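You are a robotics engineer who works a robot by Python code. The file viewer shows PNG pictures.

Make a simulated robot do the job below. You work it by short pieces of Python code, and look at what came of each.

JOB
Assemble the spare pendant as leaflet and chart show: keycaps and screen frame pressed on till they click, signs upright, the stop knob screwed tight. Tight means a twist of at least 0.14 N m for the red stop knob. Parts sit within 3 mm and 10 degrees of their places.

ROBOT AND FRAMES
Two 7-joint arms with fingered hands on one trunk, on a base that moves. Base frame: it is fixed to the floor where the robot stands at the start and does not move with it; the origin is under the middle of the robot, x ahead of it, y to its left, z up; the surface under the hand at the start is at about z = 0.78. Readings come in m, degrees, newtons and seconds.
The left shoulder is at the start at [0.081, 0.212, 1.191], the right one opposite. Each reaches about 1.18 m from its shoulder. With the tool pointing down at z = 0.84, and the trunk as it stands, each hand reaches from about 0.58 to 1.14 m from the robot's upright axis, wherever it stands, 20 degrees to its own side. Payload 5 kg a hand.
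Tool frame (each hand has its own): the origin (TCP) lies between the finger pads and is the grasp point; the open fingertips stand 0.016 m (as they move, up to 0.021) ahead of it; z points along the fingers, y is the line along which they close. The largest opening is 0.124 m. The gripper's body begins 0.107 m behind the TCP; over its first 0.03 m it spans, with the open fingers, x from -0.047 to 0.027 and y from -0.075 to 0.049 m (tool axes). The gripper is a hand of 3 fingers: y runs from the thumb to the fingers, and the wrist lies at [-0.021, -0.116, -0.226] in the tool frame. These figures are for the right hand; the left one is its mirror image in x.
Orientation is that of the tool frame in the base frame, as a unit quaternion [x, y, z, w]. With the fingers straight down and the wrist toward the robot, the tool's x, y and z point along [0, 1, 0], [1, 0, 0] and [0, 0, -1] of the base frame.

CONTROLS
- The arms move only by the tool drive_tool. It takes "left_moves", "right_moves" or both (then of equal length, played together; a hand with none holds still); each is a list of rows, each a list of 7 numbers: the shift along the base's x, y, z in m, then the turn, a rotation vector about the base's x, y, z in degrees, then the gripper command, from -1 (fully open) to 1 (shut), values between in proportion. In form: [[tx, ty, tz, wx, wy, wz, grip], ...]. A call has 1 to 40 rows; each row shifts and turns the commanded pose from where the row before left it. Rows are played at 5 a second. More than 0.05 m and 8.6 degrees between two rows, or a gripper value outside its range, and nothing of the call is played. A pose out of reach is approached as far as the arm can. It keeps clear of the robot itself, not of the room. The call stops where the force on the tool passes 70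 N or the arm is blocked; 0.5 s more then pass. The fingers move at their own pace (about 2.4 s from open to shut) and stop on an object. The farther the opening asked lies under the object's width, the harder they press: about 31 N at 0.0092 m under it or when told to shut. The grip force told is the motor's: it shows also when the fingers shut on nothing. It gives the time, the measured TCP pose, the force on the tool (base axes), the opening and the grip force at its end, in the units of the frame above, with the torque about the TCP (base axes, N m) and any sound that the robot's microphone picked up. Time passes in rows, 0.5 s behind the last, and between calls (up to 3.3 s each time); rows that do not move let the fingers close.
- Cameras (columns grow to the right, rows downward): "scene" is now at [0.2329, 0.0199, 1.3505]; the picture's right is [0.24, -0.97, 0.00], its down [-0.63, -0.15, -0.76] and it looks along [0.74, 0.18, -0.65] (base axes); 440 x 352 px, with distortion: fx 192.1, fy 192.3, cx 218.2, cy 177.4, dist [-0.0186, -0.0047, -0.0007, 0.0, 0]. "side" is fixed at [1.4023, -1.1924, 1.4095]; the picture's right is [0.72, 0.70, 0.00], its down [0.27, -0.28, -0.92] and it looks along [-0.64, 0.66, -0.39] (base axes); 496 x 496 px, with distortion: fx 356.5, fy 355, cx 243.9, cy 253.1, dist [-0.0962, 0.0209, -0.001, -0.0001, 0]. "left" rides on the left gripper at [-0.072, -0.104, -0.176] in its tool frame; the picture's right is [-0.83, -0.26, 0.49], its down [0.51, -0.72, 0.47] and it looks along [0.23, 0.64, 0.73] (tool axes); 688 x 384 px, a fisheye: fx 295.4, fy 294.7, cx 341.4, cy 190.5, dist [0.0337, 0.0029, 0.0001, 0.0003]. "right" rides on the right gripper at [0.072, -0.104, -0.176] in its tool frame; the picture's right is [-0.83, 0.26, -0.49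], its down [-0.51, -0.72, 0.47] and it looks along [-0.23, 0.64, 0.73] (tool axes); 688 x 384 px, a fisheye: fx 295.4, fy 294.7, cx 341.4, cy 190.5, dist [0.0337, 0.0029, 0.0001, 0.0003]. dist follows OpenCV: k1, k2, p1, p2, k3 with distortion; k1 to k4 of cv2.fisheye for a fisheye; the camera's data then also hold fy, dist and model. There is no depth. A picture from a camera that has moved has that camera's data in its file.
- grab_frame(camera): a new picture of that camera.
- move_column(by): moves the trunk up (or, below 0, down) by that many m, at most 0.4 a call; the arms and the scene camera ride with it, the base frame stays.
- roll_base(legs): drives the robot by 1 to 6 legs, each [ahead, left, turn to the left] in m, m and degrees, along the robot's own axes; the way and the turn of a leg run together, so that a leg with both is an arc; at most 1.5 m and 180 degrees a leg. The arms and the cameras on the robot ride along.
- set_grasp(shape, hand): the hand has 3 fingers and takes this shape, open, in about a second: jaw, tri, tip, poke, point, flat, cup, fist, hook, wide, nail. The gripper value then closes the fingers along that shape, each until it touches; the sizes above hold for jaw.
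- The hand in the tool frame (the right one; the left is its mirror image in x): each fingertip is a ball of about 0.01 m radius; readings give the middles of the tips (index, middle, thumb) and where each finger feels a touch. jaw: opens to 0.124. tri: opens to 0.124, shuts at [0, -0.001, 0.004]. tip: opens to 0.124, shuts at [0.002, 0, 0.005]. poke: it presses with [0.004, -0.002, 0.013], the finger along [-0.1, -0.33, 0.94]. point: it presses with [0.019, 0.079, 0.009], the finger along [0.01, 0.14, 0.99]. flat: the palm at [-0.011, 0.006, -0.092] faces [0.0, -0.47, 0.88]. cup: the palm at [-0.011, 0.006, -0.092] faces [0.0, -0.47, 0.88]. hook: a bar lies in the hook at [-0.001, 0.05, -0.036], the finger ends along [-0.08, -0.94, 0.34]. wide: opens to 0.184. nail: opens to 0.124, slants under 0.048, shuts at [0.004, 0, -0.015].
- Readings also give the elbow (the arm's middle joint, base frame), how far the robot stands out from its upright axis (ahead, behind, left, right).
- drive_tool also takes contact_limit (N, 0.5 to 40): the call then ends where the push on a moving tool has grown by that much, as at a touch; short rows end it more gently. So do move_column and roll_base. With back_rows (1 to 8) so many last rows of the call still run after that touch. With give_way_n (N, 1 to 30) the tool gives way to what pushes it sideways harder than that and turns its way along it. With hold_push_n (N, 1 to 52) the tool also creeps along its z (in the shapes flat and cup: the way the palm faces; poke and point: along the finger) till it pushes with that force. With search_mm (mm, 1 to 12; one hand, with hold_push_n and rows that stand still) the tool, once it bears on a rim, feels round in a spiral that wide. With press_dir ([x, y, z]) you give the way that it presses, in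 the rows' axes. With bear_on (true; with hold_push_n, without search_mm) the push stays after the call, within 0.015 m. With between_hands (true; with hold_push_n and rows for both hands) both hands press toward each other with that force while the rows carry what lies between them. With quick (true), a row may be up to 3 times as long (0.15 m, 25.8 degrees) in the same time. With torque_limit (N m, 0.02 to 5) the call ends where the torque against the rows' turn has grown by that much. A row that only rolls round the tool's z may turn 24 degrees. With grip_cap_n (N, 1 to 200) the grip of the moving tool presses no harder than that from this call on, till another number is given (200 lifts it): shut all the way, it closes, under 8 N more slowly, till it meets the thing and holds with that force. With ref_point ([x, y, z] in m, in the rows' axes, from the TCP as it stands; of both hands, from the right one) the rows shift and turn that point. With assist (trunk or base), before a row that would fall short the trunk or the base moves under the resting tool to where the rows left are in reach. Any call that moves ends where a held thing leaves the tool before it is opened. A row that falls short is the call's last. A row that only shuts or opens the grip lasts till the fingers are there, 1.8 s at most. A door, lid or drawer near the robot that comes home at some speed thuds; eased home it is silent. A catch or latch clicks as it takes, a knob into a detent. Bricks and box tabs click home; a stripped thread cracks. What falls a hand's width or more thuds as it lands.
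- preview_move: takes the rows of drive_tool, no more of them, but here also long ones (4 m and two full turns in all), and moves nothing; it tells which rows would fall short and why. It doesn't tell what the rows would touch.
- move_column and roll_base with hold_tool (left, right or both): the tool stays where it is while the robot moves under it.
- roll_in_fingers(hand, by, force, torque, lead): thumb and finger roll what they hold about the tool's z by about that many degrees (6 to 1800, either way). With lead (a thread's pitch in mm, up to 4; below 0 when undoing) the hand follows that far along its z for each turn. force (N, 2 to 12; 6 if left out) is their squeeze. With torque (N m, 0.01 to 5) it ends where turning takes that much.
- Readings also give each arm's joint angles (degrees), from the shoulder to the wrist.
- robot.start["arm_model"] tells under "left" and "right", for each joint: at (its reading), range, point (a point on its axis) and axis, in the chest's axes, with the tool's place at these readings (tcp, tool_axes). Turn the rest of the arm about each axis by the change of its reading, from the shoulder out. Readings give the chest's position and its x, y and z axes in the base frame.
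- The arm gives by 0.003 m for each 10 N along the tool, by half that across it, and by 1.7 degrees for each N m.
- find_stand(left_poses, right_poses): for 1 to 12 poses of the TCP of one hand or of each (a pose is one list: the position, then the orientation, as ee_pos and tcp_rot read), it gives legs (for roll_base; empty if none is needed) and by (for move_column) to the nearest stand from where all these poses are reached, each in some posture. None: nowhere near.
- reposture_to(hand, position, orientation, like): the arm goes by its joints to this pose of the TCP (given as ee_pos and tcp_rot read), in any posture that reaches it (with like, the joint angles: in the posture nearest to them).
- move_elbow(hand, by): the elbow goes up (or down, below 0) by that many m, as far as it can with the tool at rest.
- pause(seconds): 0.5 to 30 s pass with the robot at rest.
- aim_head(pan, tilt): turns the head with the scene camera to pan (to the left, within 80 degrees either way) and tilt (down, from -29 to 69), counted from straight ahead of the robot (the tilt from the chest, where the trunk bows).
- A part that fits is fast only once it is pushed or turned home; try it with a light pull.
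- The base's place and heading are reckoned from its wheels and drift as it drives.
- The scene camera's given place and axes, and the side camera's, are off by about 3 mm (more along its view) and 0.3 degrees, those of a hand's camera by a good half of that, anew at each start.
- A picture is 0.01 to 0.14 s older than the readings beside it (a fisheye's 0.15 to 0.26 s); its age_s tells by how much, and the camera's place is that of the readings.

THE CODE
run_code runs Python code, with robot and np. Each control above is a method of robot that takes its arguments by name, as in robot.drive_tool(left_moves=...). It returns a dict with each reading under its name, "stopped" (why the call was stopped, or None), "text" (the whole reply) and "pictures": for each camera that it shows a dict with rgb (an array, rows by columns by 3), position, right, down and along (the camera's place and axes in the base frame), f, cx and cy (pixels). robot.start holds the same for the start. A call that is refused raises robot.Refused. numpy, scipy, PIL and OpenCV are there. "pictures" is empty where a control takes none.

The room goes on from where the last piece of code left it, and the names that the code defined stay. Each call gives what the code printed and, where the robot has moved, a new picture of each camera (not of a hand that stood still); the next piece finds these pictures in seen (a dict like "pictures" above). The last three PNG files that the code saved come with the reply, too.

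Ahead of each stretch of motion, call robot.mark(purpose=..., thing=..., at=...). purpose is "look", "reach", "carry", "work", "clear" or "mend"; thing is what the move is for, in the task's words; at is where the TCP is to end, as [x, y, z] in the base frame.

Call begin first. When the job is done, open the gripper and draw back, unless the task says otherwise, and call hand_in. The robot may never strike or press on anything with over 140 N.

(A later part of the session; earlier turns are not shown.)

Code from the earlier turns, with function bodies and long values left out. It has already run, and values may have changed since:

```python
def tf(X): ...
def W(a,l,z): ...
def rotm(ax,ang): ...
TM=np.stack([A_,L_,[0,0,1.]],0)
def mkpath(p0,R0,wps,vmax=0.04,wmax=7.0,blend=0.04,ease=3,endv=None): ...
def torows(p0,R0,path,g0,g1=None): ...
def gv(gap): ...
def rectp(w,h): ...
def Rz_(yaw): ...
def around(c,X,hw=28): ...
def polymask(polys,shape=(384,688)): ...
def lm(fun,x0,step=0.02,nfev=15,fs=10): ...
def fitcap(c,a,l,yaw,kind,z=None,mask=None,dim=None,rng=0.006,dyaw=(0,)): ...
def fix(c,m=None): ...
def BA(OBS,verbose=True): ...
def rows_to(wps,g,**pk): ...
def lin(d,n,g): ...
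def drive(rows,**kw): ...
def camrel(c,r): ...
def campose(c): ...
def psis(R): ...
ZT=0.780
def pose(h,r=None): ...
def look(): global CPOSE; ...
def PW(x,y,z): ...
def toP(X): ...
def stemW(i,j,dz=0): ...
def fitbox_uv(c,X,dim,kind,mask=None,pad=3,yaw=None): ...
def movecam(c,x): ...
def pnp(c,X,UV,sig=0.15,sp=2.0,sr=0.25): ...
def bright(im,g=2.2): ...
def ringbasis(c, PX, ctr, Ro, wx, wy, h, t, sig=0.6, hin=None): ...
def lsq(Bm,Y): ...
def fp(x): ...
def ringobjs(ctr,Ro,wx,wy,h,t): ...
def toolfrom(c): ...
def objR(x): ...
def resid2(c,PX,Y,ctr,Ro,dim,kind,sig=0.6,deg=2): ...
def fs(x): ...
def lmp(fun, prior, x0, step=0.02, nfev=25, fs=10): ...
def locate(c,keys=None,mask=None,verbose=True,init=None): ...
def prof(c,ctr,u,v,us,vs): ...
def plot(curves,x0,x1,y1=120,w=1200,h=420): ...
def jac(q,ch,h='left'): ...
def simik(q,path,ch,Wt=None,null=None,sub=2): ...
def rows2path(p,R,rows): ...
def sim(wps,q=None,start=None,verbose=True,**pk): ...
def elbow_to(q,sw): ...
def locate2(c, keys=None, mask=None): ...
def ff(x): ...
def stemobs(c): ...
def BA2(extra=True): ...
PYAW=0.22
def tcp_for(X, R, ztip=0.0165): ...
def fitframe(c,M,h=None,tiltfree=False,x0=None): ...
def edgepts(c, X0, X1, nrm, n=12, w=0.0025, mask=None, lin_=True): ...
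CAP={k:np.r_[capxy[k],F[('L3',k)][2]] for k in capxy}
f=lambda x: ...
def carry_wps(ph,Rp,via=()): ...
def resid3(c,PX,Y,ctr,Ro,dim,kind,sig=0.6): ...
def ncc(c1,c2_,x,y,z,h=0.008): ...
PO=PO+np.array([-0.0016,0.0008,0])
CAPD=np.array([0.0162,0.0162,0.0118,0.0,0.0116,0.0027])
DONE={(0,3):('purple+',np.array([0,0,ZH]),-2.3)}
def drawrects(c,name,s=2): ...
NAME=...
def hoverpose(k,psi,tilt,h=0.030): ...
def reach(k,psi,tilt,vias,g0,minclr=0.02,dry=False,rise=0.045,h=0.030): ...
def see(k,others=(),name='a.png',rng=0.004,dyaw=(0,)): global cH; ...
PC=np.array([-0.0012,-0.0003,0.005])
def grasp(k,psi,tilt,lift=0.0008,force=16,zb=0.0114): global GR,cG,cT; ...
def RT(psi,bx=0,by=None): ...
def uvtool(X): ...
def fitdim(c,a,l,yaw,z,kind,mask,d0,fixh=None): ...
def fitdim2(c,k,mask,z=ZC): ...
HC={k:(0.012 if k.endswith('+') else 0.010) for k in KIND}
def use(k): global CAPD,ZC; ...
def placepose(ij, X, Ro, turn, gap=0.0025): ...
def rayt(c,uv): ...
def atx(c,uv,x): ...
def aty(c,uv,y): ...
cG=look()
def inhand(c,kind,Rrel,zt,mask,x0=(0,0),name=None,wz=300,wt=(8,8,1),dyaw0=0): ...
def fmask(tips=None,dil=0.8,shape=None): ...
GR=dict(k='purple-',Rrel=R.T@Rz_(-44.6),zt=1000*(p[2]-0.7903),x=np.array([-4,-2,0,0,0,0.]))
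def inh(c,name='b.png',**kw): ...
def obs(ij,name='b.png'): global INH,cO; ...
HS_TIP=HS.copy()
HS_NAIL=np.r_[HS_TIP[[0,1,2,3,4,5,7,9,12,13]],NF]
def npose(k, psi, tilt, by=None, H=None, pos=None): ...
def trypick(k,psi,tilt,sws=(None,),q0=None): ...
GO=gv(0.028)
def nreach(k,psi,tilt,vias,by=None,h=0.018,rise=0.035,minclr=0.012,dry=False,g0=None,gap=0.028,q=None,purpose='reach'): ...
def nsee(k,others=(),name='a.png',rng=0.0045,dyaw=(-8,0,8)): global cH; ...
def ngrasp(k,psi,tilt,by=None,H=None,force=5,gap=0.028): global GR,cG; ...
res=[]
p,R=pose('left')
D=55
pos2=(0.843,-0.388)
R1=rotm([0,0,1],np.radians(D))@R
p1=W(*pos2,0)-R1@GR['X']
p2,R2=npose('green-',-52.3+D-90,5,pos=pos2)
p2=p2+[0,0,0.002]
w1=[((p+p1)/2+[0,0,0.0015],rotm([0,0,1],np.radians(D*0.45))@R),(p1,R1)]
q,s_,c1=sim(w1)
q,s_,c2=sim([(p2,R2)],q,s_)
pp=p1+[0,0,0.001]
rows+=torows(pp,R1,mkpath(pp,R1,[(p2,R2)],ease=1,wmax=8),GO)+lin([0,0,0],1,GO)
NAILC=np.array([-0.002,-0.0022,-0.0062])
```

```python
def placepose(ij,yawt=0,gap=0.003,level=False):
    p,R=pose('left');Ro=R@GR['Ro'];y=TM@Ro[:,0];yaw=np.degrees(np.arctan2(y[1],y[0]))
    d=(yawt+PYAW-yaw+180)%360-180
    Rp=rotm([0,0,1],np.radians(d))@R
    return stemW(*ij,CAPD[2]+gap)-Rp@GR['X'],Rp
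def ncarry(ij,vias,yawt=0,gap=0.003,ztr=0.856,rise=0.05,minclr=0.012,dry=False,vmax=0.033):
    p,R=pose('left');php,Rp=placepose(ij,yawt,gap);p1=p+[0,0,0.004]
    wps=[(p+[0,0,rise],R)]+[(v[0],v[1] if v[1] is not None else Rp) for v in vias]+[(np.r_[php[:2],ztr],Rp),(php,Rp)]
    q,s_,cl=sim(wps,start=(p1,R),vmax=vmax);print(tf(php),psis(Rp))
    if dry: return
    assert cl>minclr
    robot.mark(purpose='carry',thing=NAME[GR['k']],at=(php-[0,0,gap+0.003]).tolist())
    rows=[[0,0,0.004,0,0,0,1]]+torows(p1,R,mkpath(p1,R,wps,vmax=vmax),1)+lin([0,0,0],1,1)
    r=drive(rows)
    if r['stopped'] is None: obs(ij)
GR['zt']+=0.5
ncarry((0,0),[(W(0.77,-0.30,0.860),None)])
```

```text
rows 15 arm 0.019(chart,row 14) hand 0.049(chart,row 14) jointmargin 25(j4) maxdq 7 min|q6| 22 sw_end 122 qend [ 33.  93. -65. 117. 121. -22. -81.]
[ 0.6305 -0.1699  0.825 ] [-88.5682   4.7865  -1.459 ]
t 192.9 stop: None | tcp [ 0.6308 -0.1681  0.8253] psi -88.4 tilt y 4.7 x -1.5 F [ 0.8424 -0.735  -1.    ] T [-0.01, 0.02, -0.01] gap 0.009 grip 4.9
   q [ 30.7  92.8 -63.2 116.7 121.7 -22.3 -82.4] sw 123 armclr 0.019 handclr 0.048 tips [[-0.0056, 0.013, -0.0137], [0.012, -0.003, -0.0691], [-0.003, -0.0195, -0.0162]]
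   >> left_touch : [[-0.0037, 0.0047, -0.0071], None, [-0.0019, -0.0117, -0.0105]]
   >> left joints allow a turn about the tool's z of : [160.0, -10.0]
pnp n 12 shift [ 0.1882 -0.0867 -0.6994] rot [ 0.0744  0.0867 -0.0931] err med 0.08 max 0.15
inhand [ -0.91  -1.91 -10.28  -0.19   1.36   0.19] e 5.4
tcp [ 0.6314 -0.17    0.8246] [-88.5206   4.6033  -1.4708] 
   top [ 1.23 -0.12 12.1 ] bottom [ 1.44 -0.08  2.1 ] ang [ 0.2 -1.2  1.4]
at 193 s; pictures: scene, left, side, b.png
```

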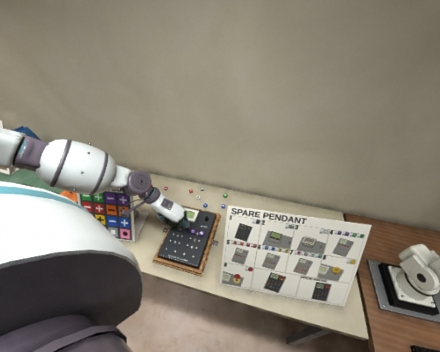

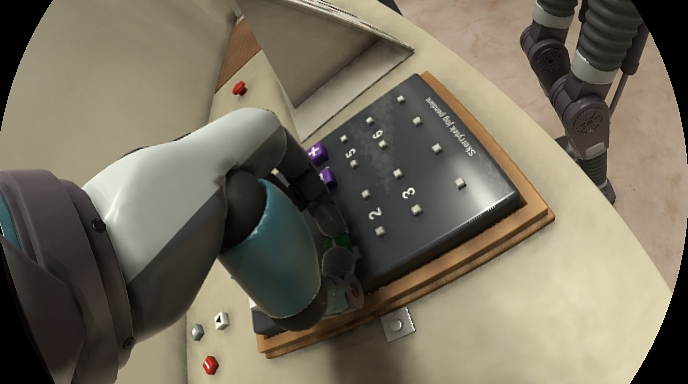

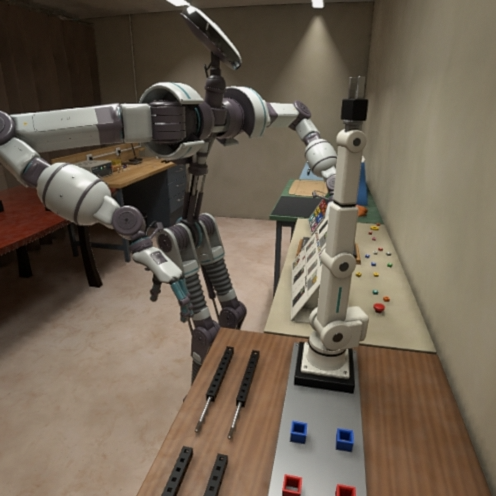

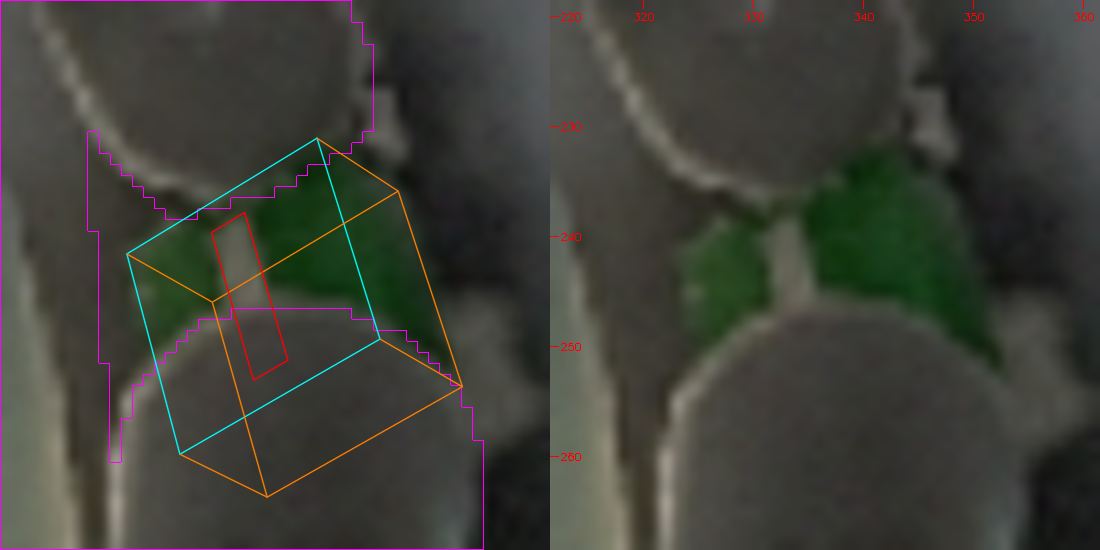

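```python
def seat(ij,corr=None,lim=4):
    top,bot,ang=INH
    off=(0.4*top+0.6*bot)[:2] if corr is None else np.array(corr)
    d=-Rz_(PYAW)@np.r_[off,0]/1000
    n=int(np.ceil((bot[2]+3.0+3.0)/0.8))
    rows=lin(d+[0,0,-0.0003],1,1)+lin([0,0,-0.0008*n],n,1)
    r=drive(rows,contact_limit=lim)
    return obs(ij)
seat((0,0))
```

```text
t 195.6 stop: stopped in row 11 (left hand): the force on the tool changed by as much as was asked; the commanded pose now lies on the row's line, as far along as the tool got | tcp [ 0.6304 -0.1682  0.8196] psi -88.3 tilt y 4.6 x -1.3 F [0.5137 0.2759 2.    ] T [0.0, 0.01, 0.02] gap 0.0091 grip 5.1
   q [ 30.4  92.5 -63.3 116.4 121.5 -22.1 -82.5] sw 123 armclr 0.016 handclr 0.047 tips [[-0.0056, 0.013, -0.0137], [0.012, -0.003, -0.0691], [-0.0027, -0.0189, -0.0168]]
   >> left_touch : [[-0.0019, 0.0048, -0.0081], None, [-0.0003, -0.012, -0.0094]]
   >> left joints allow a turn about the tool's z of : [160.0, -10.0]
   >> stopped in row 11 (left hand) : the force on the tool changed by as much as was asked; the commanded pose now lies on the row's line, as far along as the tool got
pnp n 12 shift [-0.5208 -0.9901 -0.301 ] rot [ 0.039   0.1158 -0.0883] err med 0.08 max 0.31
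inhand [ -0.9   -2.08 -10.28  -0.39   0.67  -0.29] e 3.0
tcp [ 0.6301 -0.1701  0.8196] [-88.596    4.5462  -1.4274] 
   top [-0.06  0.03  7.13] bottom [ 0.01 -0.02 -2.87] ang [-0.3 -0.4  1. ]
at 196 s; pictures: scene, left, side, b.png
```

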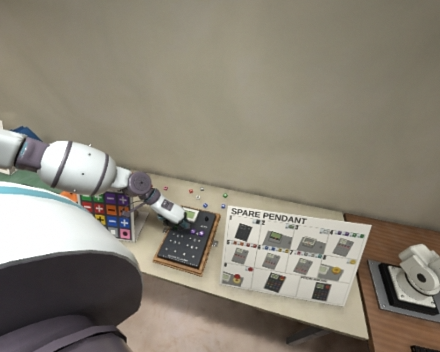

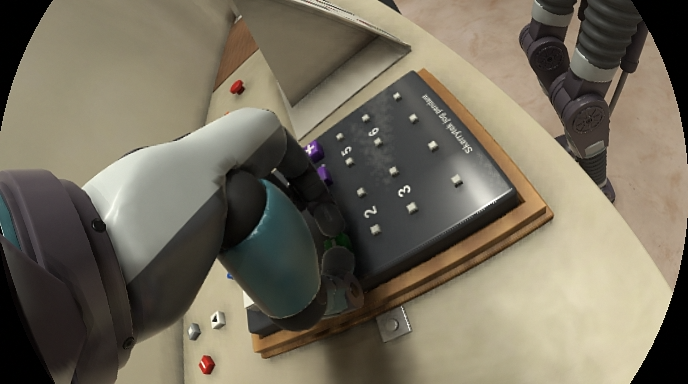

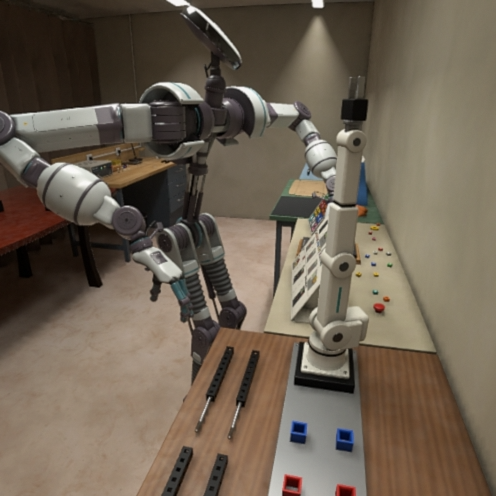

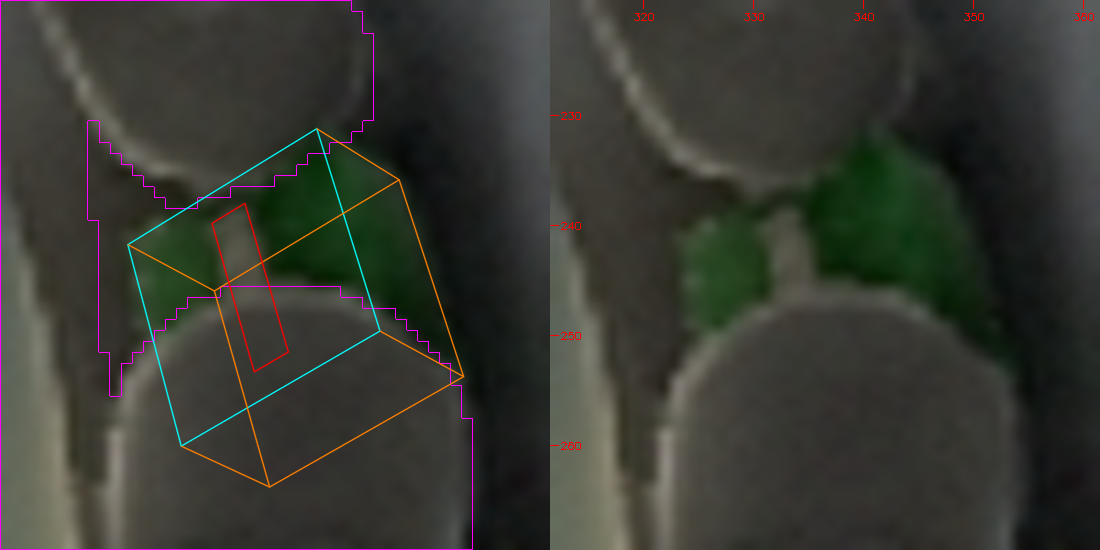

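```python
def press(ij,lim=32,n=16,grip=25,pull=True):
    p,R=pose('left');k=GR['k']
    robot.mark(purpose='work',thing=NAME[k],at=(p-[0,0,0.001]).tolist())
    r=drive(lin([0,0,-0.0015*n],n,1),grip_cap_n=grip,contact_limit=lim)
    heard=r.get('heard')
    obs(ij,None)
    if heard and 'snap' in str(heard) and pull:
        fz=max(r['left_contact_force'][2],0)
        r=drive(lin([0,0,min(0.005,(fz+3)/1700)],2,1)+lin([0,0,0],2,1),grip_cap_n=10)
        top,bot,ang=obs(ij)
        if bot[2]<-2.0: DONE[ij]=(k,np.array([0,0,HC[k]-0.0036]),ang[2]);print('DONE',k)
    return heard
press((0,0))
```

```text
t 198.5 stop: stopped in row 12 (left hand): the force on the tool changed by as much as was asked; the commanded pose now lies on the row's line, as far along as the tool got | tcp [ 0.6307 -0.169   0.8175] psi -88.6 tilt y 4.7 x -1.6 F [-0.1519 -0.8408  4.8   ] T [-0.03, 0.04, -0.08] gap 0.0067 grip 25.0
   q [ 30.2  92.3 -63.1 116.2 121.6 -22.1 -82.7] sw 123 armclr 0.015 handclr 0.046 tips [[-0.0068, 0.0126, -0.0135], [0.0134, -0.0017, -0.07], [-0.0019, -0.0192, -0.018]]
   >> left_touch : [[-0.0021, 0.0063, -0.0056], None, [-0.0003, -0.0109, -0.0084]]
   >> left joints allow a turn about the tool's z of : [160.0, -10.0]
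   >> heard : snap
   >> stopped in row 12 (left hand) : the force on the tool changed by as much as was asked; the commanded pose now lies on the row's line, as far along as the tool got
pnp n 12 shift [-0.6184 -1.2269  0.1543] rot [ 0.0474  0.0888 -0.0185] err med 0.05 max 0.14
inhand [ -0.1   -2.01 -10.28  -6.76   1.2   -0.28] e 4.1
tcp [ 0.6291 -0.1701  0.8184] [-88.5928   4.5115  -1.4477] 
   top [-0.23 -0.08  6.04] bottom [-0.07 -0.13 -3.96] ang [-0.2 -0.9 -5.3]
t 199.7 stop: None | tcp [ 0.6301 -0.1677  0.8206] psi -88.6 tilt y 4.6 x -1.3 F [-0.5798 -1.1679 -4.    ] T [-0.03, 0.09, -0.09] gap 0.0059 grip 10.4
   q [ 30.2  92.5 -63.1 116.5 121.4 -22.1 -82.5] sw 123 armclr 0.016 handclr 0.047 tips [[-0.0049, 0.0125, -0.0126], [0.0124, -0.0021, -0.0706], [-0.0001, -0.0188, -0.0173]]
   >> left_mean force : [-0.12, -0.66, -3.86]
   >> left_touch : [[0.0, 0.006, -0.0052], None, [0.001, -0.0113, -0.0077]]
   >> right_mean force : [0.29, -0.07, -0.02]
   >> left joints allow a turn about the tool's z of : [160.0, -10.0]
pnp n 12 shift [-2.9697  0.6698 -0.8421] rot [-0.3341  0.0911 -0.1386] err med 0.14 max 0.24
inhand [ -0.43  -2.17 -10.29  -0.99   1.02   1.49] e 4.8
tcp [ 0.6287 -0.17    0.8193] [-88.6859   4.5725  -1.7228] 
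   top [-1.03  0.3   6.84] bottom [-0.9   0.52 -3.16] ang [ 1.2 -0.8  0.5]
DONE green-
at 200 s; pictures: scene, side, b.png
```

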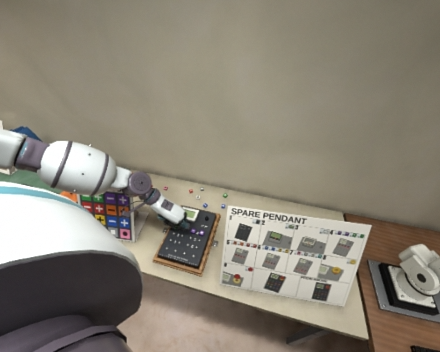

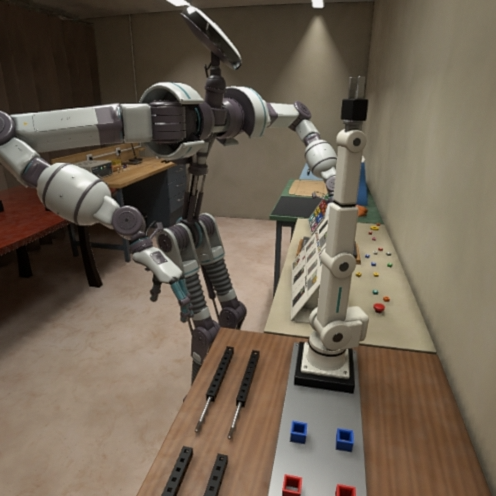

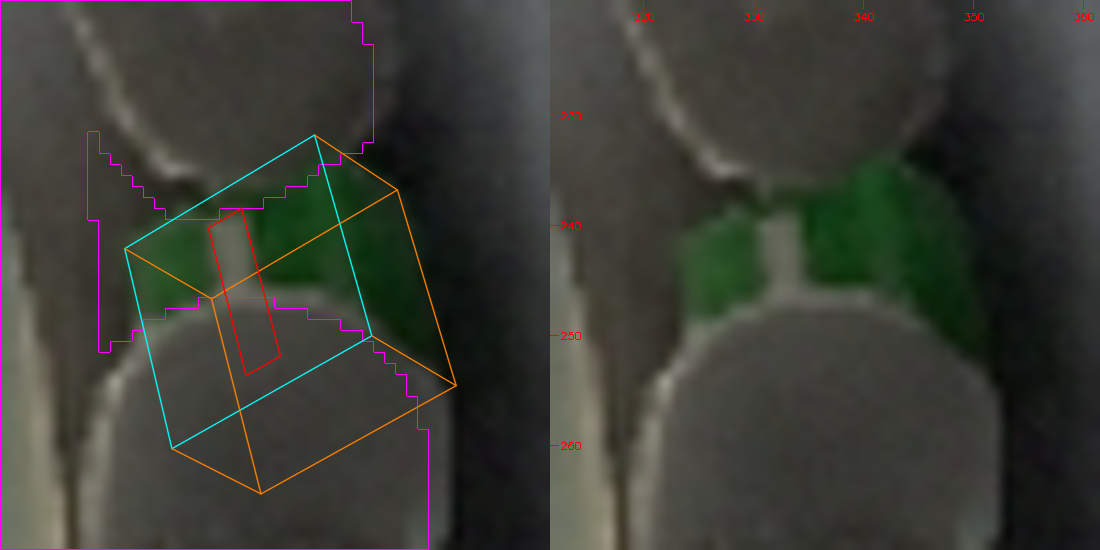

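```python
HS=HS_TIP
use('green+');v=fitcap(cG,*CAP['green+'],'+',mask=None,rng=0.006);print(np.array(v),CAP['green+']);CAP['green+']=np.array(v[:3])
use('blue+');v=fitcap(cG,*CAP['blue+'],'+',mask=None,rng=0.0075);print(np.array(v),CAP['blue+']);CAP['blue+']=np.array(v[:3])
def tpose(k,psi,tilt,by=None,zb=0.0118):
    R=RT(psi,tilt,by);return W(*CAP[k][:2],ZT+zb)-R@PC,R
p0,R0=pose('left')
for tl in (22,25,28):
    pg,Rg=tpose('green+',CAP['green+'][2]-90,tl)
    via=(W(0.80,-0.28,0.865),RT(-105,tl-5))
    q,s_,_=sim([(p0+[0,0,0.04],R0),via])
    for sw in (None,105):
        qq=q if sw is None else elbow_to(q,sw)[0]
        print(' tilt',tl,'sw',sw);q2,s2,_=sim([(pg+[0,0,0.05],Rg),(pg,Rg)],qq,s_)
        Rp=RT(-90,tl);pp=stemW(0,1,0.007)-Rp@PC
        sim([(pg+[0,0,0.05],Rg),(W(0.78,-0.27,0.875),RT(-100,tl)),(pp+[0,0,0.04],Rp),(pp,Rp)],q2,s2)
```

```text
[  0.8817  -0.3114 -28.5601   8.4267] [  0.8825  -0.312  -25.    ]
[ 0.8144 -0.3184  7.8609 15.1081] [ 0.8035 -0.319   0.    ]
rows 9 arm 0.023(chart,row 0) hand 0.050(chart,row 0) jointmargin 25(j4) maxdq 4 min|q6| 23 sw_end 93 qend [ 43.  73. -53. 103. 106. -44. -83.]
 tilt 22 sw None
rows 6 arm 0.001(wall,row 3) hand 0.015(wall,row 4) jointmargin 43(j4) maxdq 9 min|q6| 46 sw_end 82 qend [  48.   58.  -52.   82.  109.  -56. -108.]
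rows 12 arm 0.002(wall,row 0) hand 0.015(wall,row 0) jointmargin 15(j4) maxdq 16 min|q6| 5 sw_end 125 qend [ 36.  94. -74. 126.  53.  -5. -28.]
 tilt 22 sw 105
rows 6 arm 0.005(wall,row 3) hand 0.015(wall,row 4) jointmargin 34(j5) maxdq 9 min|q6| 36 sw_end 102 qend [  72.   63.  -88.   82.  129.  -44. -117.]
rows 12 arm 0.005(wall,row 0) hand 0.015(wall,row 0) jointmargin 15(j4) maxdq 11 min|q6| 7 sw_end 123 qend [  72.   94. -108.  126.   64.   -7.  -40.]
rows 9 arm 0.023(chart,row 0) hand 0.050(chart,row 0) jointmargin 25(j4) maxdq 4 min|q6| 23 sw_end 94 qend [ 42.  74. -53. 104. 106. -40. -85.]
 tilt 25 sw None
rows 6 arm 0.012(wall,row 3) hand 0.023(wall,row 4) jointmargin 41(j4) maxdq 9 min|q6| 42 sw_end 83 qend [  46.   59.  -51.   83.  110.  -53. -111.]
rows 12 arm 0.012(wall,row 0) hand 0.023(wall,row 0) jointmargin 14(j4) maxdq 28 min|q6| 5 sw_end 125 qend [ 56.  94. -94. 127.  25.  -5.  -3.]
 tilt 25 sw 105
rows 6 arm 0.015(wall,row 3) hand 0.023(wall,row 4) jointmargin 34(j5) maxdq 10 min|q6| 33 sw_end 102 qend [  69.   64.  -86.   83.  129.  -42. -119.]
rows 12 arm 0.016(wall,row 0) hand 0.023(wall,row 0) jointmargin 14(j4) maxdq 16 min|q6| 6 sw_end 123 qend [  80.   94. -117.  127.   40.   -6.  -19.]
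rows 9 arm 0.023(chart,row 0) hand 0.050(chart,row 0) jointmargin 25(j4) maxdq 4 min|q6| 23 sw_end 95 qend [ 41.  75. -53. 106. 106. -37. -86.]
 tilt 28 sw None
rows 6 arm 0.011(chart,row 5) hand 0.031(wall,row 4) jointmargin 40(j4) maxdq 9 min|q6| 39 sw_end 84 qend [  45.   60.  -51.   84.  112.  -50. -114.]
rows 12 arm 0.020(chart,row 0) hand 0.031(wall,row 0) jointmargin 14(j4) maxdq 39 min|q6| 6 sw_end 125 qend [  73.   94. -112.  127.   -1.   -6.   19.]
 tilt 28 sw 105
rows 6 arm 0.025(wall,row 3) hand 0.031(wall,row 4) jointmargin 34(j5) maxdq 10 min|q6| 31 sw_end 101 qend [  66.   65.  -82.   84.  130.  -40. -122.]
rows 12 arm 0.026(wall,row 0) hand 0.031(wall,row 0) jointmargin 14(j4) maxdq 24 min|q6| 6 sw_end 123 qend [  94.   95. -131.  127.   18.   -6.   -1.]
at 200 s; pictures: none, as the robot has not moved
```

```python
HS=HS_NAIL
V2=[(W(0.78,-0.26,0.860),RT(-86,9))]
q,s_=nreach('green+',-83,11,V2,dry=True)
pos2=(0.846,-0.307);D=31
p1,R1=npose('green+',-83+D,11,pos=pos2);p2,R2=npose('green+',-28.6+D-90,3,-4,pos=pos2)
q,s_,_=sim([(p1,R1)],q,s_);q,s_,_=sim([(p2,R2)],q,s_)
Rp=RT(-90,3,-4);pp=stemW(0,1,0.004)-Rp@NAILC
sim([(p2+[0,0,0.05],R2),(W(0.77,-0.27,0.86),Rp),(pp+[0,0,0.035],Rp),(pp,Rp)],q,s_)
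```

```text
rows 12 arm 0.023(chart,row 0) hand 0.029(wall,row 10) jointmargin 25(j4) maxdq 7 min|q6| 23 sw_end 85 qend [ 48.  61. -54.  89.  91. -41. -58.]
rows 2 arm 0.018(chart,row 1) hand 0.029(wall,row 0) jointmargin 55(j4) maxdq 1 min|q6| 40 sw_end 85 qend [ 47.  60. -55.  88.  92. -40. -59.]
rows 7 arm 0.019(chart,row 0) hand 0.030(wall,row 0) jointmargin 41(j4) maxdq 16 min|q6| 33 sw_end 85 qend [ 37.  63. -50. 102.  44. -37.   7.]
rows 8 arm 0.015(chart,row 7) hand 0.040(wall,row 7) jointmargin 42(j4) maxdq 16 min|q6| 32 sw_end 86 qend [ 47.  61. -55.  86. 104. -47. -68.]
rows 11 arm 0.023(chart,row 0) hand 0.040(wall,row 0) jointmargin 25(j4) maxdq 5 min|q6| 25 sw_end 118 qend [ 29.  89. -59. 116. 119. -25. -80.]
at 200 s; pictures: none, as the robot has not moved
```

```python
nreach('green+',-83,11,V2,g0=gv(0.018),gap=0.030)
```

```text
rows 12 arm 0.023(chart,row 0) hand 0.029(wall,row 10) jointmargin 25(j4) maxdq 7 min|q6| 23 sw_end 85 qend [ 48.  61. -54.  89.  91. -41. -58.]
rows 2 arm 0.018(chart,row 1) hand 0.029(wall,row 0) jointmargin 55(j4) maxdq 1 min|q6| 40 sw_end 85 qend [ 47.  60. -55.  88.  92. -40. -59.]
t 203.6 stop: None | tcp [ 0.8829 -0.3131  0.8021] psi -83.6 tilt y 10.8 x -1.5 F [-0.4278 -0.3271  0.4   ] T [-0.02, 0.04, -0.02] gap 0.0291 grip 0.0
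   q [ 47.1  61.2 -53.6  89.6  91.4 -41.4 -57.9] sw 85 armclr 0.030 handclr 0.032 tips [[-0.004, 0.0254, -0.0138], [0.013, -0.0041, -0.0572], [-0.0031, -0.0248, -0.0156]]
   >> left joints allow a turn about the tool's z of : [150.0, -290.0]
green+ [  0.8827  -0.3118 -28.2057  11.693 ] was [  0.8817  -0.3114 -28.5601] tool [-3.8 -1.9  9.3]
at 204 s; pictures: scene, left, side, a.png
```

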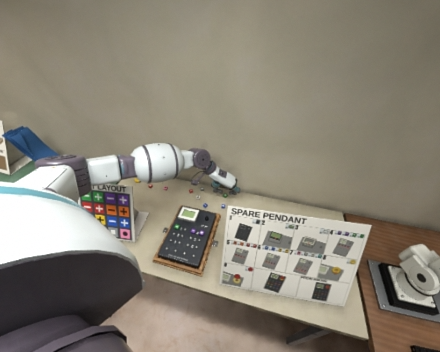

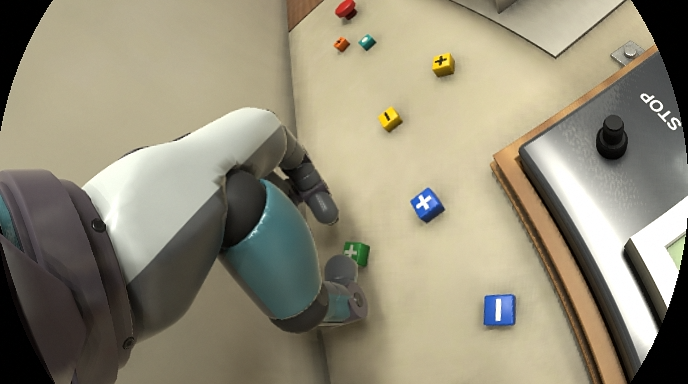

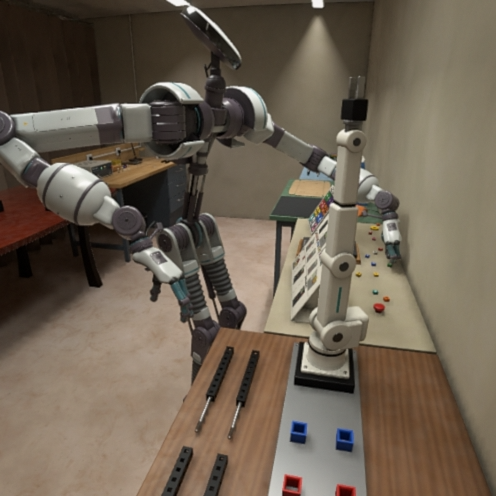

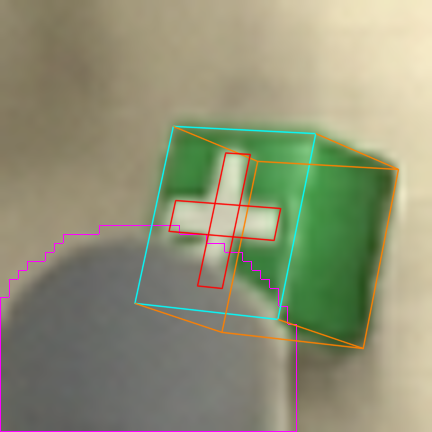

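```python
nsee('green+',('blue+','blue-'),name='c.png')
def slide(k,pos2,D,psi2,tilt2,by2=None,minclr=0.012,gap=0.028,others=(),mid=None):
    p,R=pose('left');g=gv(gap)
    R1=rotm([0,0,1],np.radians(D))@R;p1=W(*pos2,0)-R1@GR['X'];p1[2]=p[2]
    p2,R2=npose(k,psi2,tilt2,by2,pos=pos2);p2=p2+[0,0,0.003]
    w1=[((p+p1)/2+[0,0,0.0015],rotm([0,0,1],np.radians(D*0.45))@R),(p1,R1)] if mid is None else list(mid)+[(p1,R1)]
    q,s_,c1=sim(w1);q,s_,c2=sim([(p2,R2)],q,s_);assert min(c1,c2)>minclr
    robot.mark(purpose='carry',thing=NAME[k],at=p1.tolist())
    rows=rows_to(w1,1,vmax=0.012,ease=2,wmax=8)+[[0,0,0,0,0,0,1],[0,0,0,0,0,0,g],[0,0,0.001,0,0,0,g]]
    pp=p1+[0,0,0.001];rows+=torows(pp,R1,mkpath(pp,R1,[(p2,R2)],ease=1,wmax=8),g)+lin([0,0,0],1,g)
    r=drive(rows)
    CAP[k]=np.array([*pos2,CAP[k][2]+D]);nsee(k,others)
r=ngrasp('green+',-83,11,force=4,H=0.0048,gap=0.030)
t=r['left_touch'];assert r['stopped'] is None and t[0] is not None and t[2] is not None and abs(GR['x'][3])<8
slide('green+',(0.847,-0.307),31,-87.5,3,-4,others=('blue+',))
```

```text
blue+ [ 0.8157 -0.3187  7.4637 17.3549] was [ 0.8144 -0.3184  7.8609] tool [-70.   -2.5  -3.3]
blue- [  0.7971  -0.2345 -21.2126  20.635 ] was [  0.8003  -0.2361 -22.8638] tool [-78.8 -88.3  -5.3]
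green+ [  0.8827  -0.3118 -28.2032  12.2272] was [  0.8827  -0.3118 -28.2057] tool [-3.8 -1.9  9.3]
t 206.4 stop: None | tcp [ 0.8842 -0.3132  0.7819] psi -83.2 tilt y 11.4 x -1.5 F [ 0.0364 -0.7202  0.9   ] T [0.02, -0.01, -0.02] gap 0.0089 grip 4.2
   q [ 46.1  60.  -53.8  88.1  90.4 -39.8 -58.5] sw 85 armclr 0.017 handclr 0.030 tips [[-0.0061, 0.0114, -0.0139], [0.0124, -0.006, -0.0599], [-0.003, -0.0194, -0.0151]]
   >> left_mean force : [0.12, 0.36, 0.46]
   >> left_touch : [[0.0001, 0.005, -0.0058], None, [0.0017, -0.012, -0.0066]]
   >> right_mean force : [-0.23, -0.4, 0.32]
   >> left joints allow a turn about the tool's z of : [150.0, -290.0]
expected [  1.8  -1.9 -10.7]
inhand [  2.81  -2.92 -10.69  -4.83   4.81  -0.34] e 12.2
rows 7 arm 0.018(chart,row 0) hand 0.033(wall,row 0) jointmargin 41(j4) maxdq 16 min|q6| 33 sw_end 84 qend [ 36.  62. -49. 102.  43. -38.   7.]
rows 8 arm 0.015(chart,row 7) hand 0.039(wall,row 7) jointmargin 42(j4) maxdq 16 min|q6| 32 sw_end 86 qend [ 46.  61. -54.  86. 104. -47. -68.]
t 210.9 stop: None | tcp [ 0.8499 -0.3091  0.7853] psi -87.9 tilt y 3.0 x -4.1 F [ 0.4807 -0.1701  0.6   ] T [0.04, 0.03, 0.02] gap 0.0276 grip 0.1
   q [ 47.1  61.  -55.2  86.1 104.5 -46.6 -68.1] sw 86 armclr 0.018 handclr 0.038 tips [[-0.0044, 0.024, -0.0148], [0.0121, -0.004, -0.0571], [-0.003, -0.0248, -0.0155]]
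   >> left joints allow a turn about the tool's z of : [140.0, -30.0]
blue+ [ 0.815  -0.3186  7.0302 16.514 ] was [ 0.8157 -0.3187  7.4637] tool [-35.4   8.1  -8.9]
green+ [ 0.8539 -0.3084 15.9393 10.89  ] was [ 0.847  -0.307   2.7968] tool [ 3.8 -0.5 -7.4]
at 211 s; pictures: scene, left, side, c.png, b.png, a.png
```

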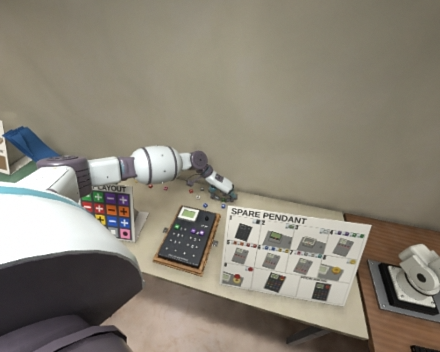

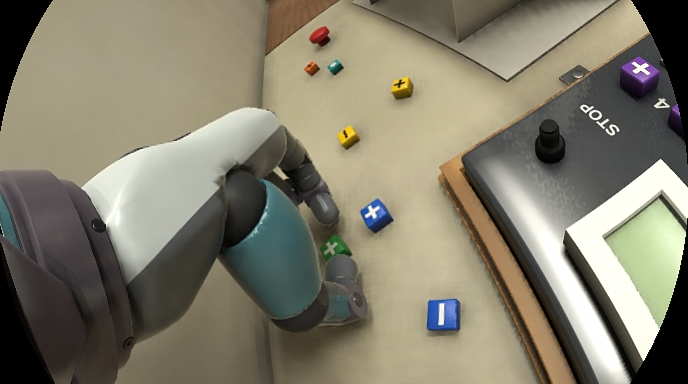

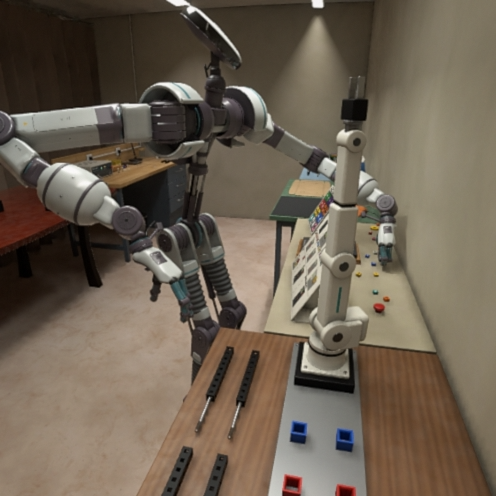

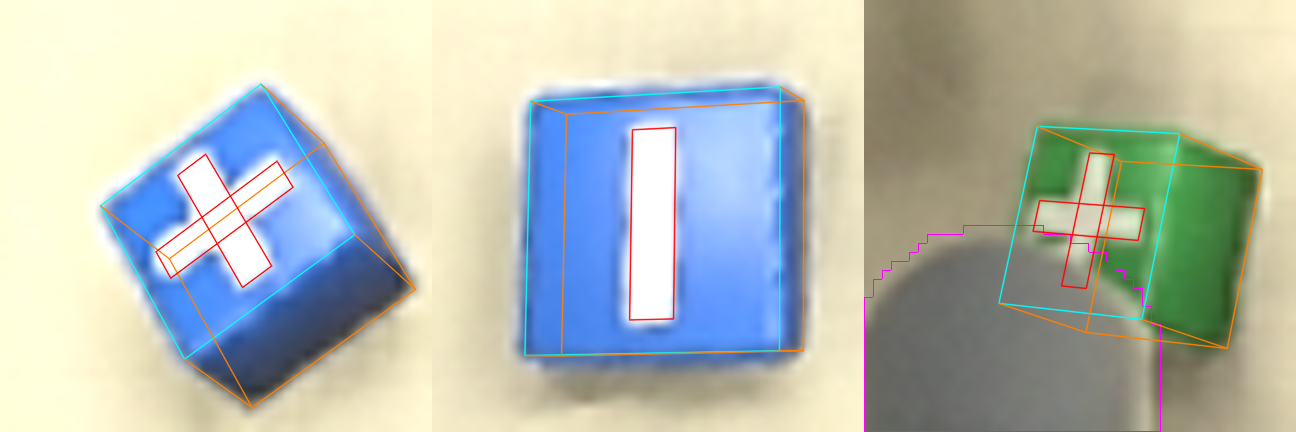

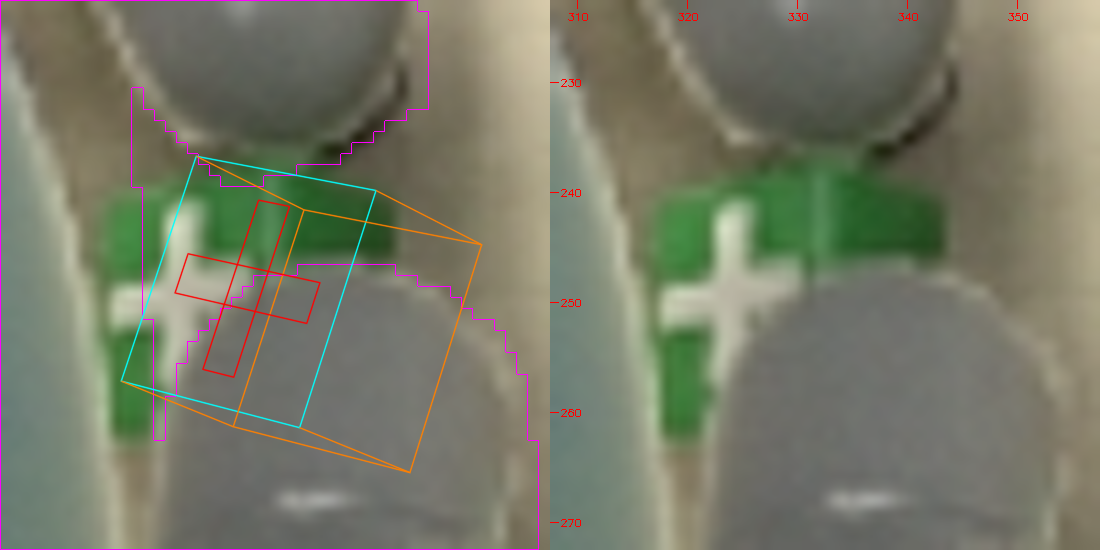

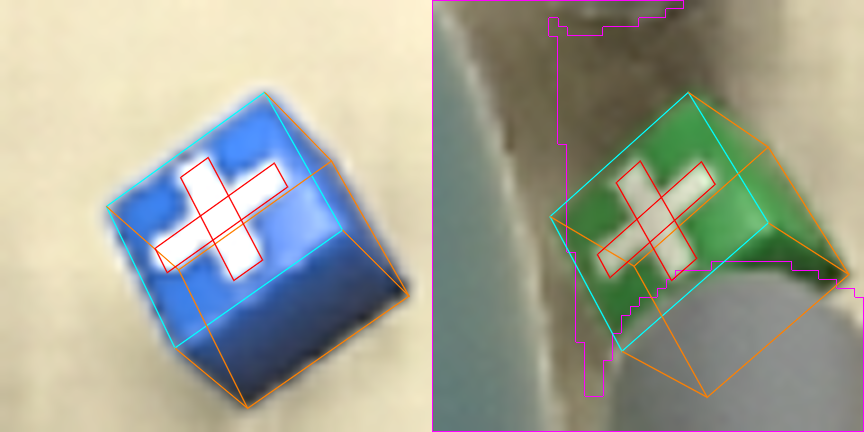

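```python
pg,Rg=npose('green+',-74.5,2,-4,0.0038);q,s_,cl=sim([(pg,Rg)]);assert cl>0.012
robot.mark(purpose='reach',thing='green plus keycap',at=pg.tolist())
r=ngrasp('green+',-74.5,2,-4,H=0.0038)
```

```text
rows 5 arm 0.016(chart,row 4) hand 0.039(wall,row 0) jointmargin 54(j4) maxdq 5 min|q6| 38 sw_end 88 qend [ 47.  63. -57.  89.  97. -38. -51.]
t 213.7 stop: None | tcp [ 0.8557 -0.3095  0.7833] psi -74.6 tilt y 1.9 x -4.0 F [-0.0859  0.0512  1.    ] T [-0.01, -0.01, -0.01] gap 0.0093 grip 5.2
   q [ 46.1  62.7 -56.5  89.3  97.2 -37.7 -50.9] sw 88 armclr 0.014 handclr 0.043 tips [[-0.0057, 0.0121, -0.0133], [0.0116, -0.0053, -0.0652], [-0.0032, -0.0203, -0.0163]]
   >> left_mean force : [0.01, 0.39, 0.04]
   >> left_touch : [[-0.0043, 0.0052, -0.0087], None, [-0.0012, -0.0117, -0.0113]]
   >> right_mean force : [-0.05, 0.05, 0.05]
   >> left joints allow a turn about the tool's z of : [150.0, -10.0]
expected [ -1.4  -0.6 -10.6]
inhand [ -2.25  -2.33 -10.57  -2.88   1.48   0.14] e 7.9
at 214 s; pictures: scene, left, side, b.png
```

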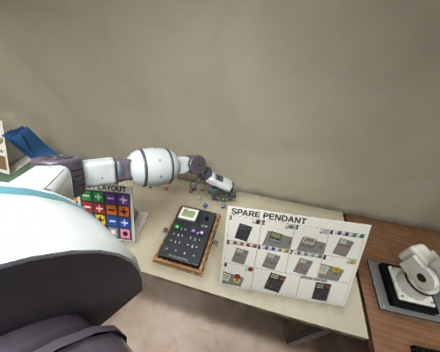

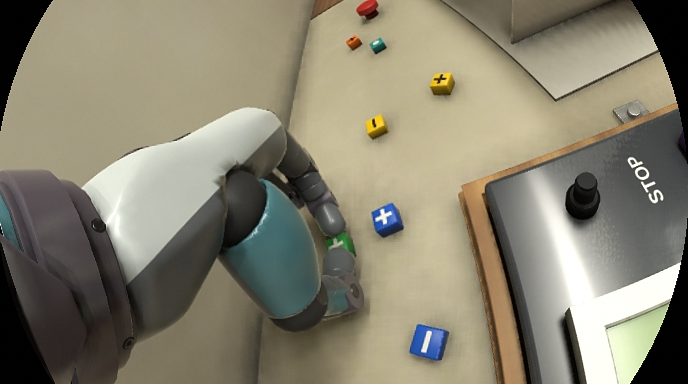

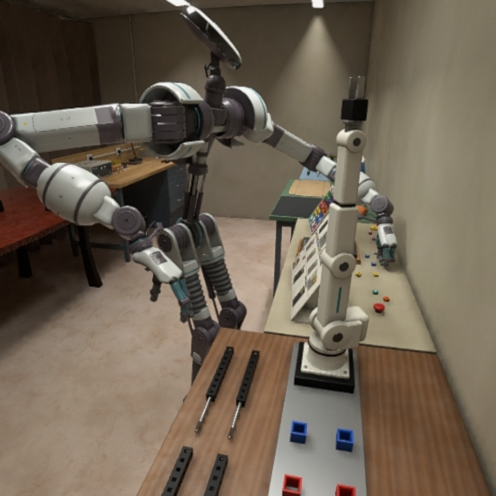

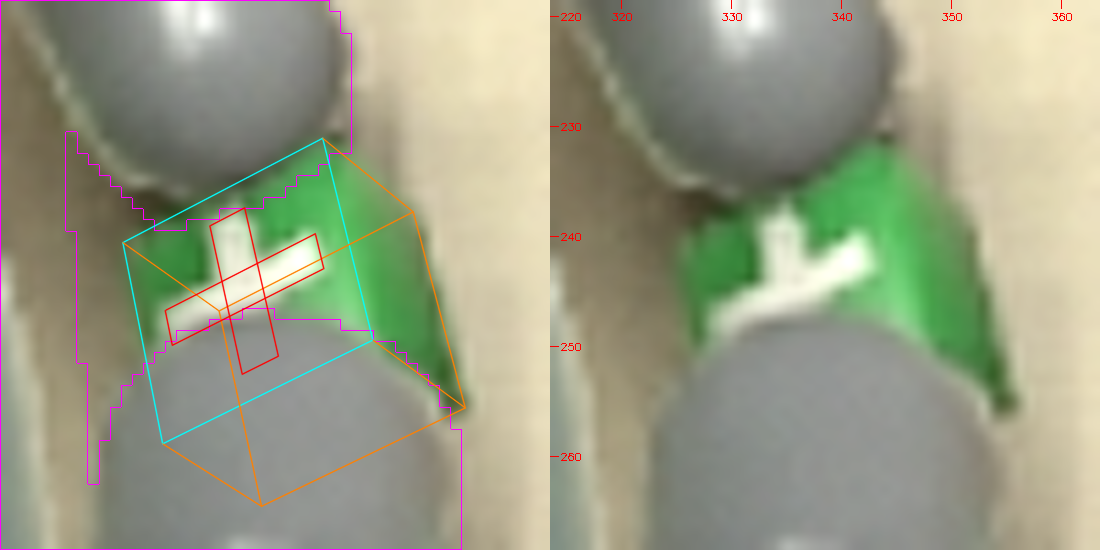

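```python
GR['zt']+=0.5
ncarry((0,1),[(W(0.78,-0.27,0.862),RT(-85,2,-4))],ztr=0.858)
```

```text
rows 13 arm 0.023(chart,row 0) hand 0.043(wall,row 0) jointmargin 25(j4) maxdq 4 min|q6| 24 sw_end 118 qend [ 30.  90. -60. 117. 119. -24. -76.]
[ 0.6313 -0.2068  0.8273] [-87.5855   2.0225  -4.0765]
t 217.0 stop: None | tcp [ 0.6314 -0.2084  0.8274] psi -87.3 tilt y 1.8 x -4.1 F [-0.2924  0.2907 -0.1   ] T [0.01, -0.01, -0.01] gap 0.0087 grip 5.3
   q [ 28.4  89.6 -58.7 116.9 119.2 -24.1 -76.1] sw 118 armclr 0.030 handclr 0.075 tips [[-0.0057, 0.0121, -0.0133], [0.0123, -0.0042, -0.0684], [-0.0032, -0.0203, -0.0163]]
   >> left_touch : [[-0.0047, 0.0046, -0.0087], None, [-0.0029, -0.0123, -0.0101]]
   >> left joints allow a turn about the tool's z of : [160.0, -10.0]
pnp n 12 shift [-2.3509 -1.7038 -0.7578] rot [ 0.0711  0.1879 -0.1607] err med 0.07 max 0.17
inhand [ -2.37  -2.25 -10.07   0.2    1.18  -0.33] e 4.7
tcp [ 0.6284 -0.2086  0.8268] [-87.4422   1.6276  -4.1093] 
   top [-2.91 -1.91 14.04] bottom [-2.74 -1.98  2.04] ang [-0.4 -0.8  3.2]
at 217 s; pictures: scene, left, side, b.png
```

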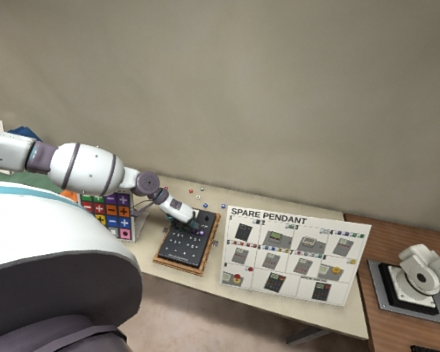

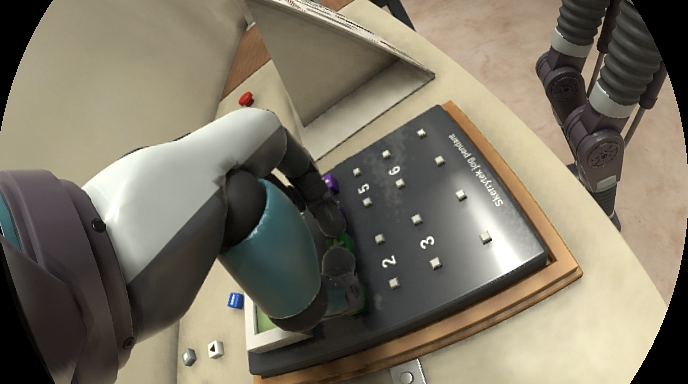

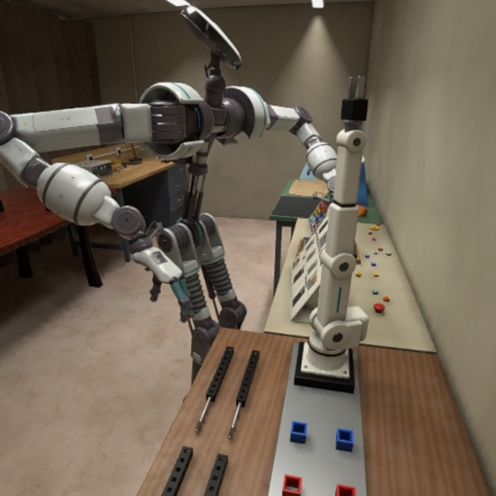

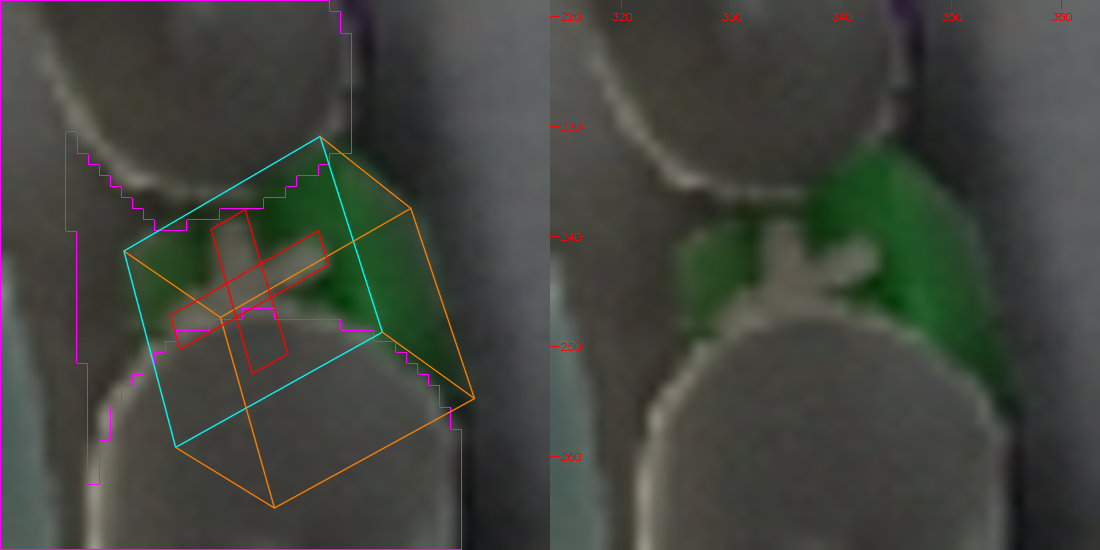

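```python
print(PO,type(PO))
PO=np.array(PO)+[0.0023,0.0012,0.0005];PYAW+=0.12
seat((0,1))
```

```text
[ 0.6284 -0.1678  0.8226] <class 'numpy.ndarray'>
t 219.6 stop: stopped in row 10 (left hand): the force on the tool changed by as much as was asked; the commanded pose now lies on the row's line, as far along as the tool got | tcp [ 0.6349 -0.2051  0.8227] psi -87.3 tilt y 1.8 x -4.1 F [-0.4972 -0.0529  1.5   ] T [0.0, 0.0, -0.01] gap 0.0087 grip 4.9
   q [ 28.3  89.2 -58.6 116.1 119.5 -24.4 -76.7] sw 118 armclr 0.025 handclr 0.070 tips [[-0.0057, 0.0121, -0.0133], [0.0123, -0.0042, -0.0684], [-0.0032, -0.0189, -0.0167]]
   >> left_touch : [[-0.0018, 0.0047, -0.0066], None, [-0.0005, -0.012, -0.0083]]
   >> left joints allow a turn about the tool's z of : [160.0, -10.0]
   >> stopped in row 10 (left hand) : the force on the tool changed by as much as was asked; the commanded pose now lies on the row's line, as far along as the tool got
pnp n 12 shift [-0.4861  0.2664  0.5886] rot [0.0874 0.1101 0.0174] err med 0.12 max 0.24
inhand [ -2.61  -3.05 -10.07  -0.44   2.    -2.36] e 3.7
tcp [ 0.6339 -0.2052  0.8229] [-87.281    1.6892  -4.0017] 
   top [-0.05  0.96  9.59] bottom [ 0.32  0.5  -2.4 ] ang [-2.3 -1.7  2.6]
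at 220 s; pictures: scene, left, side, b.png
```

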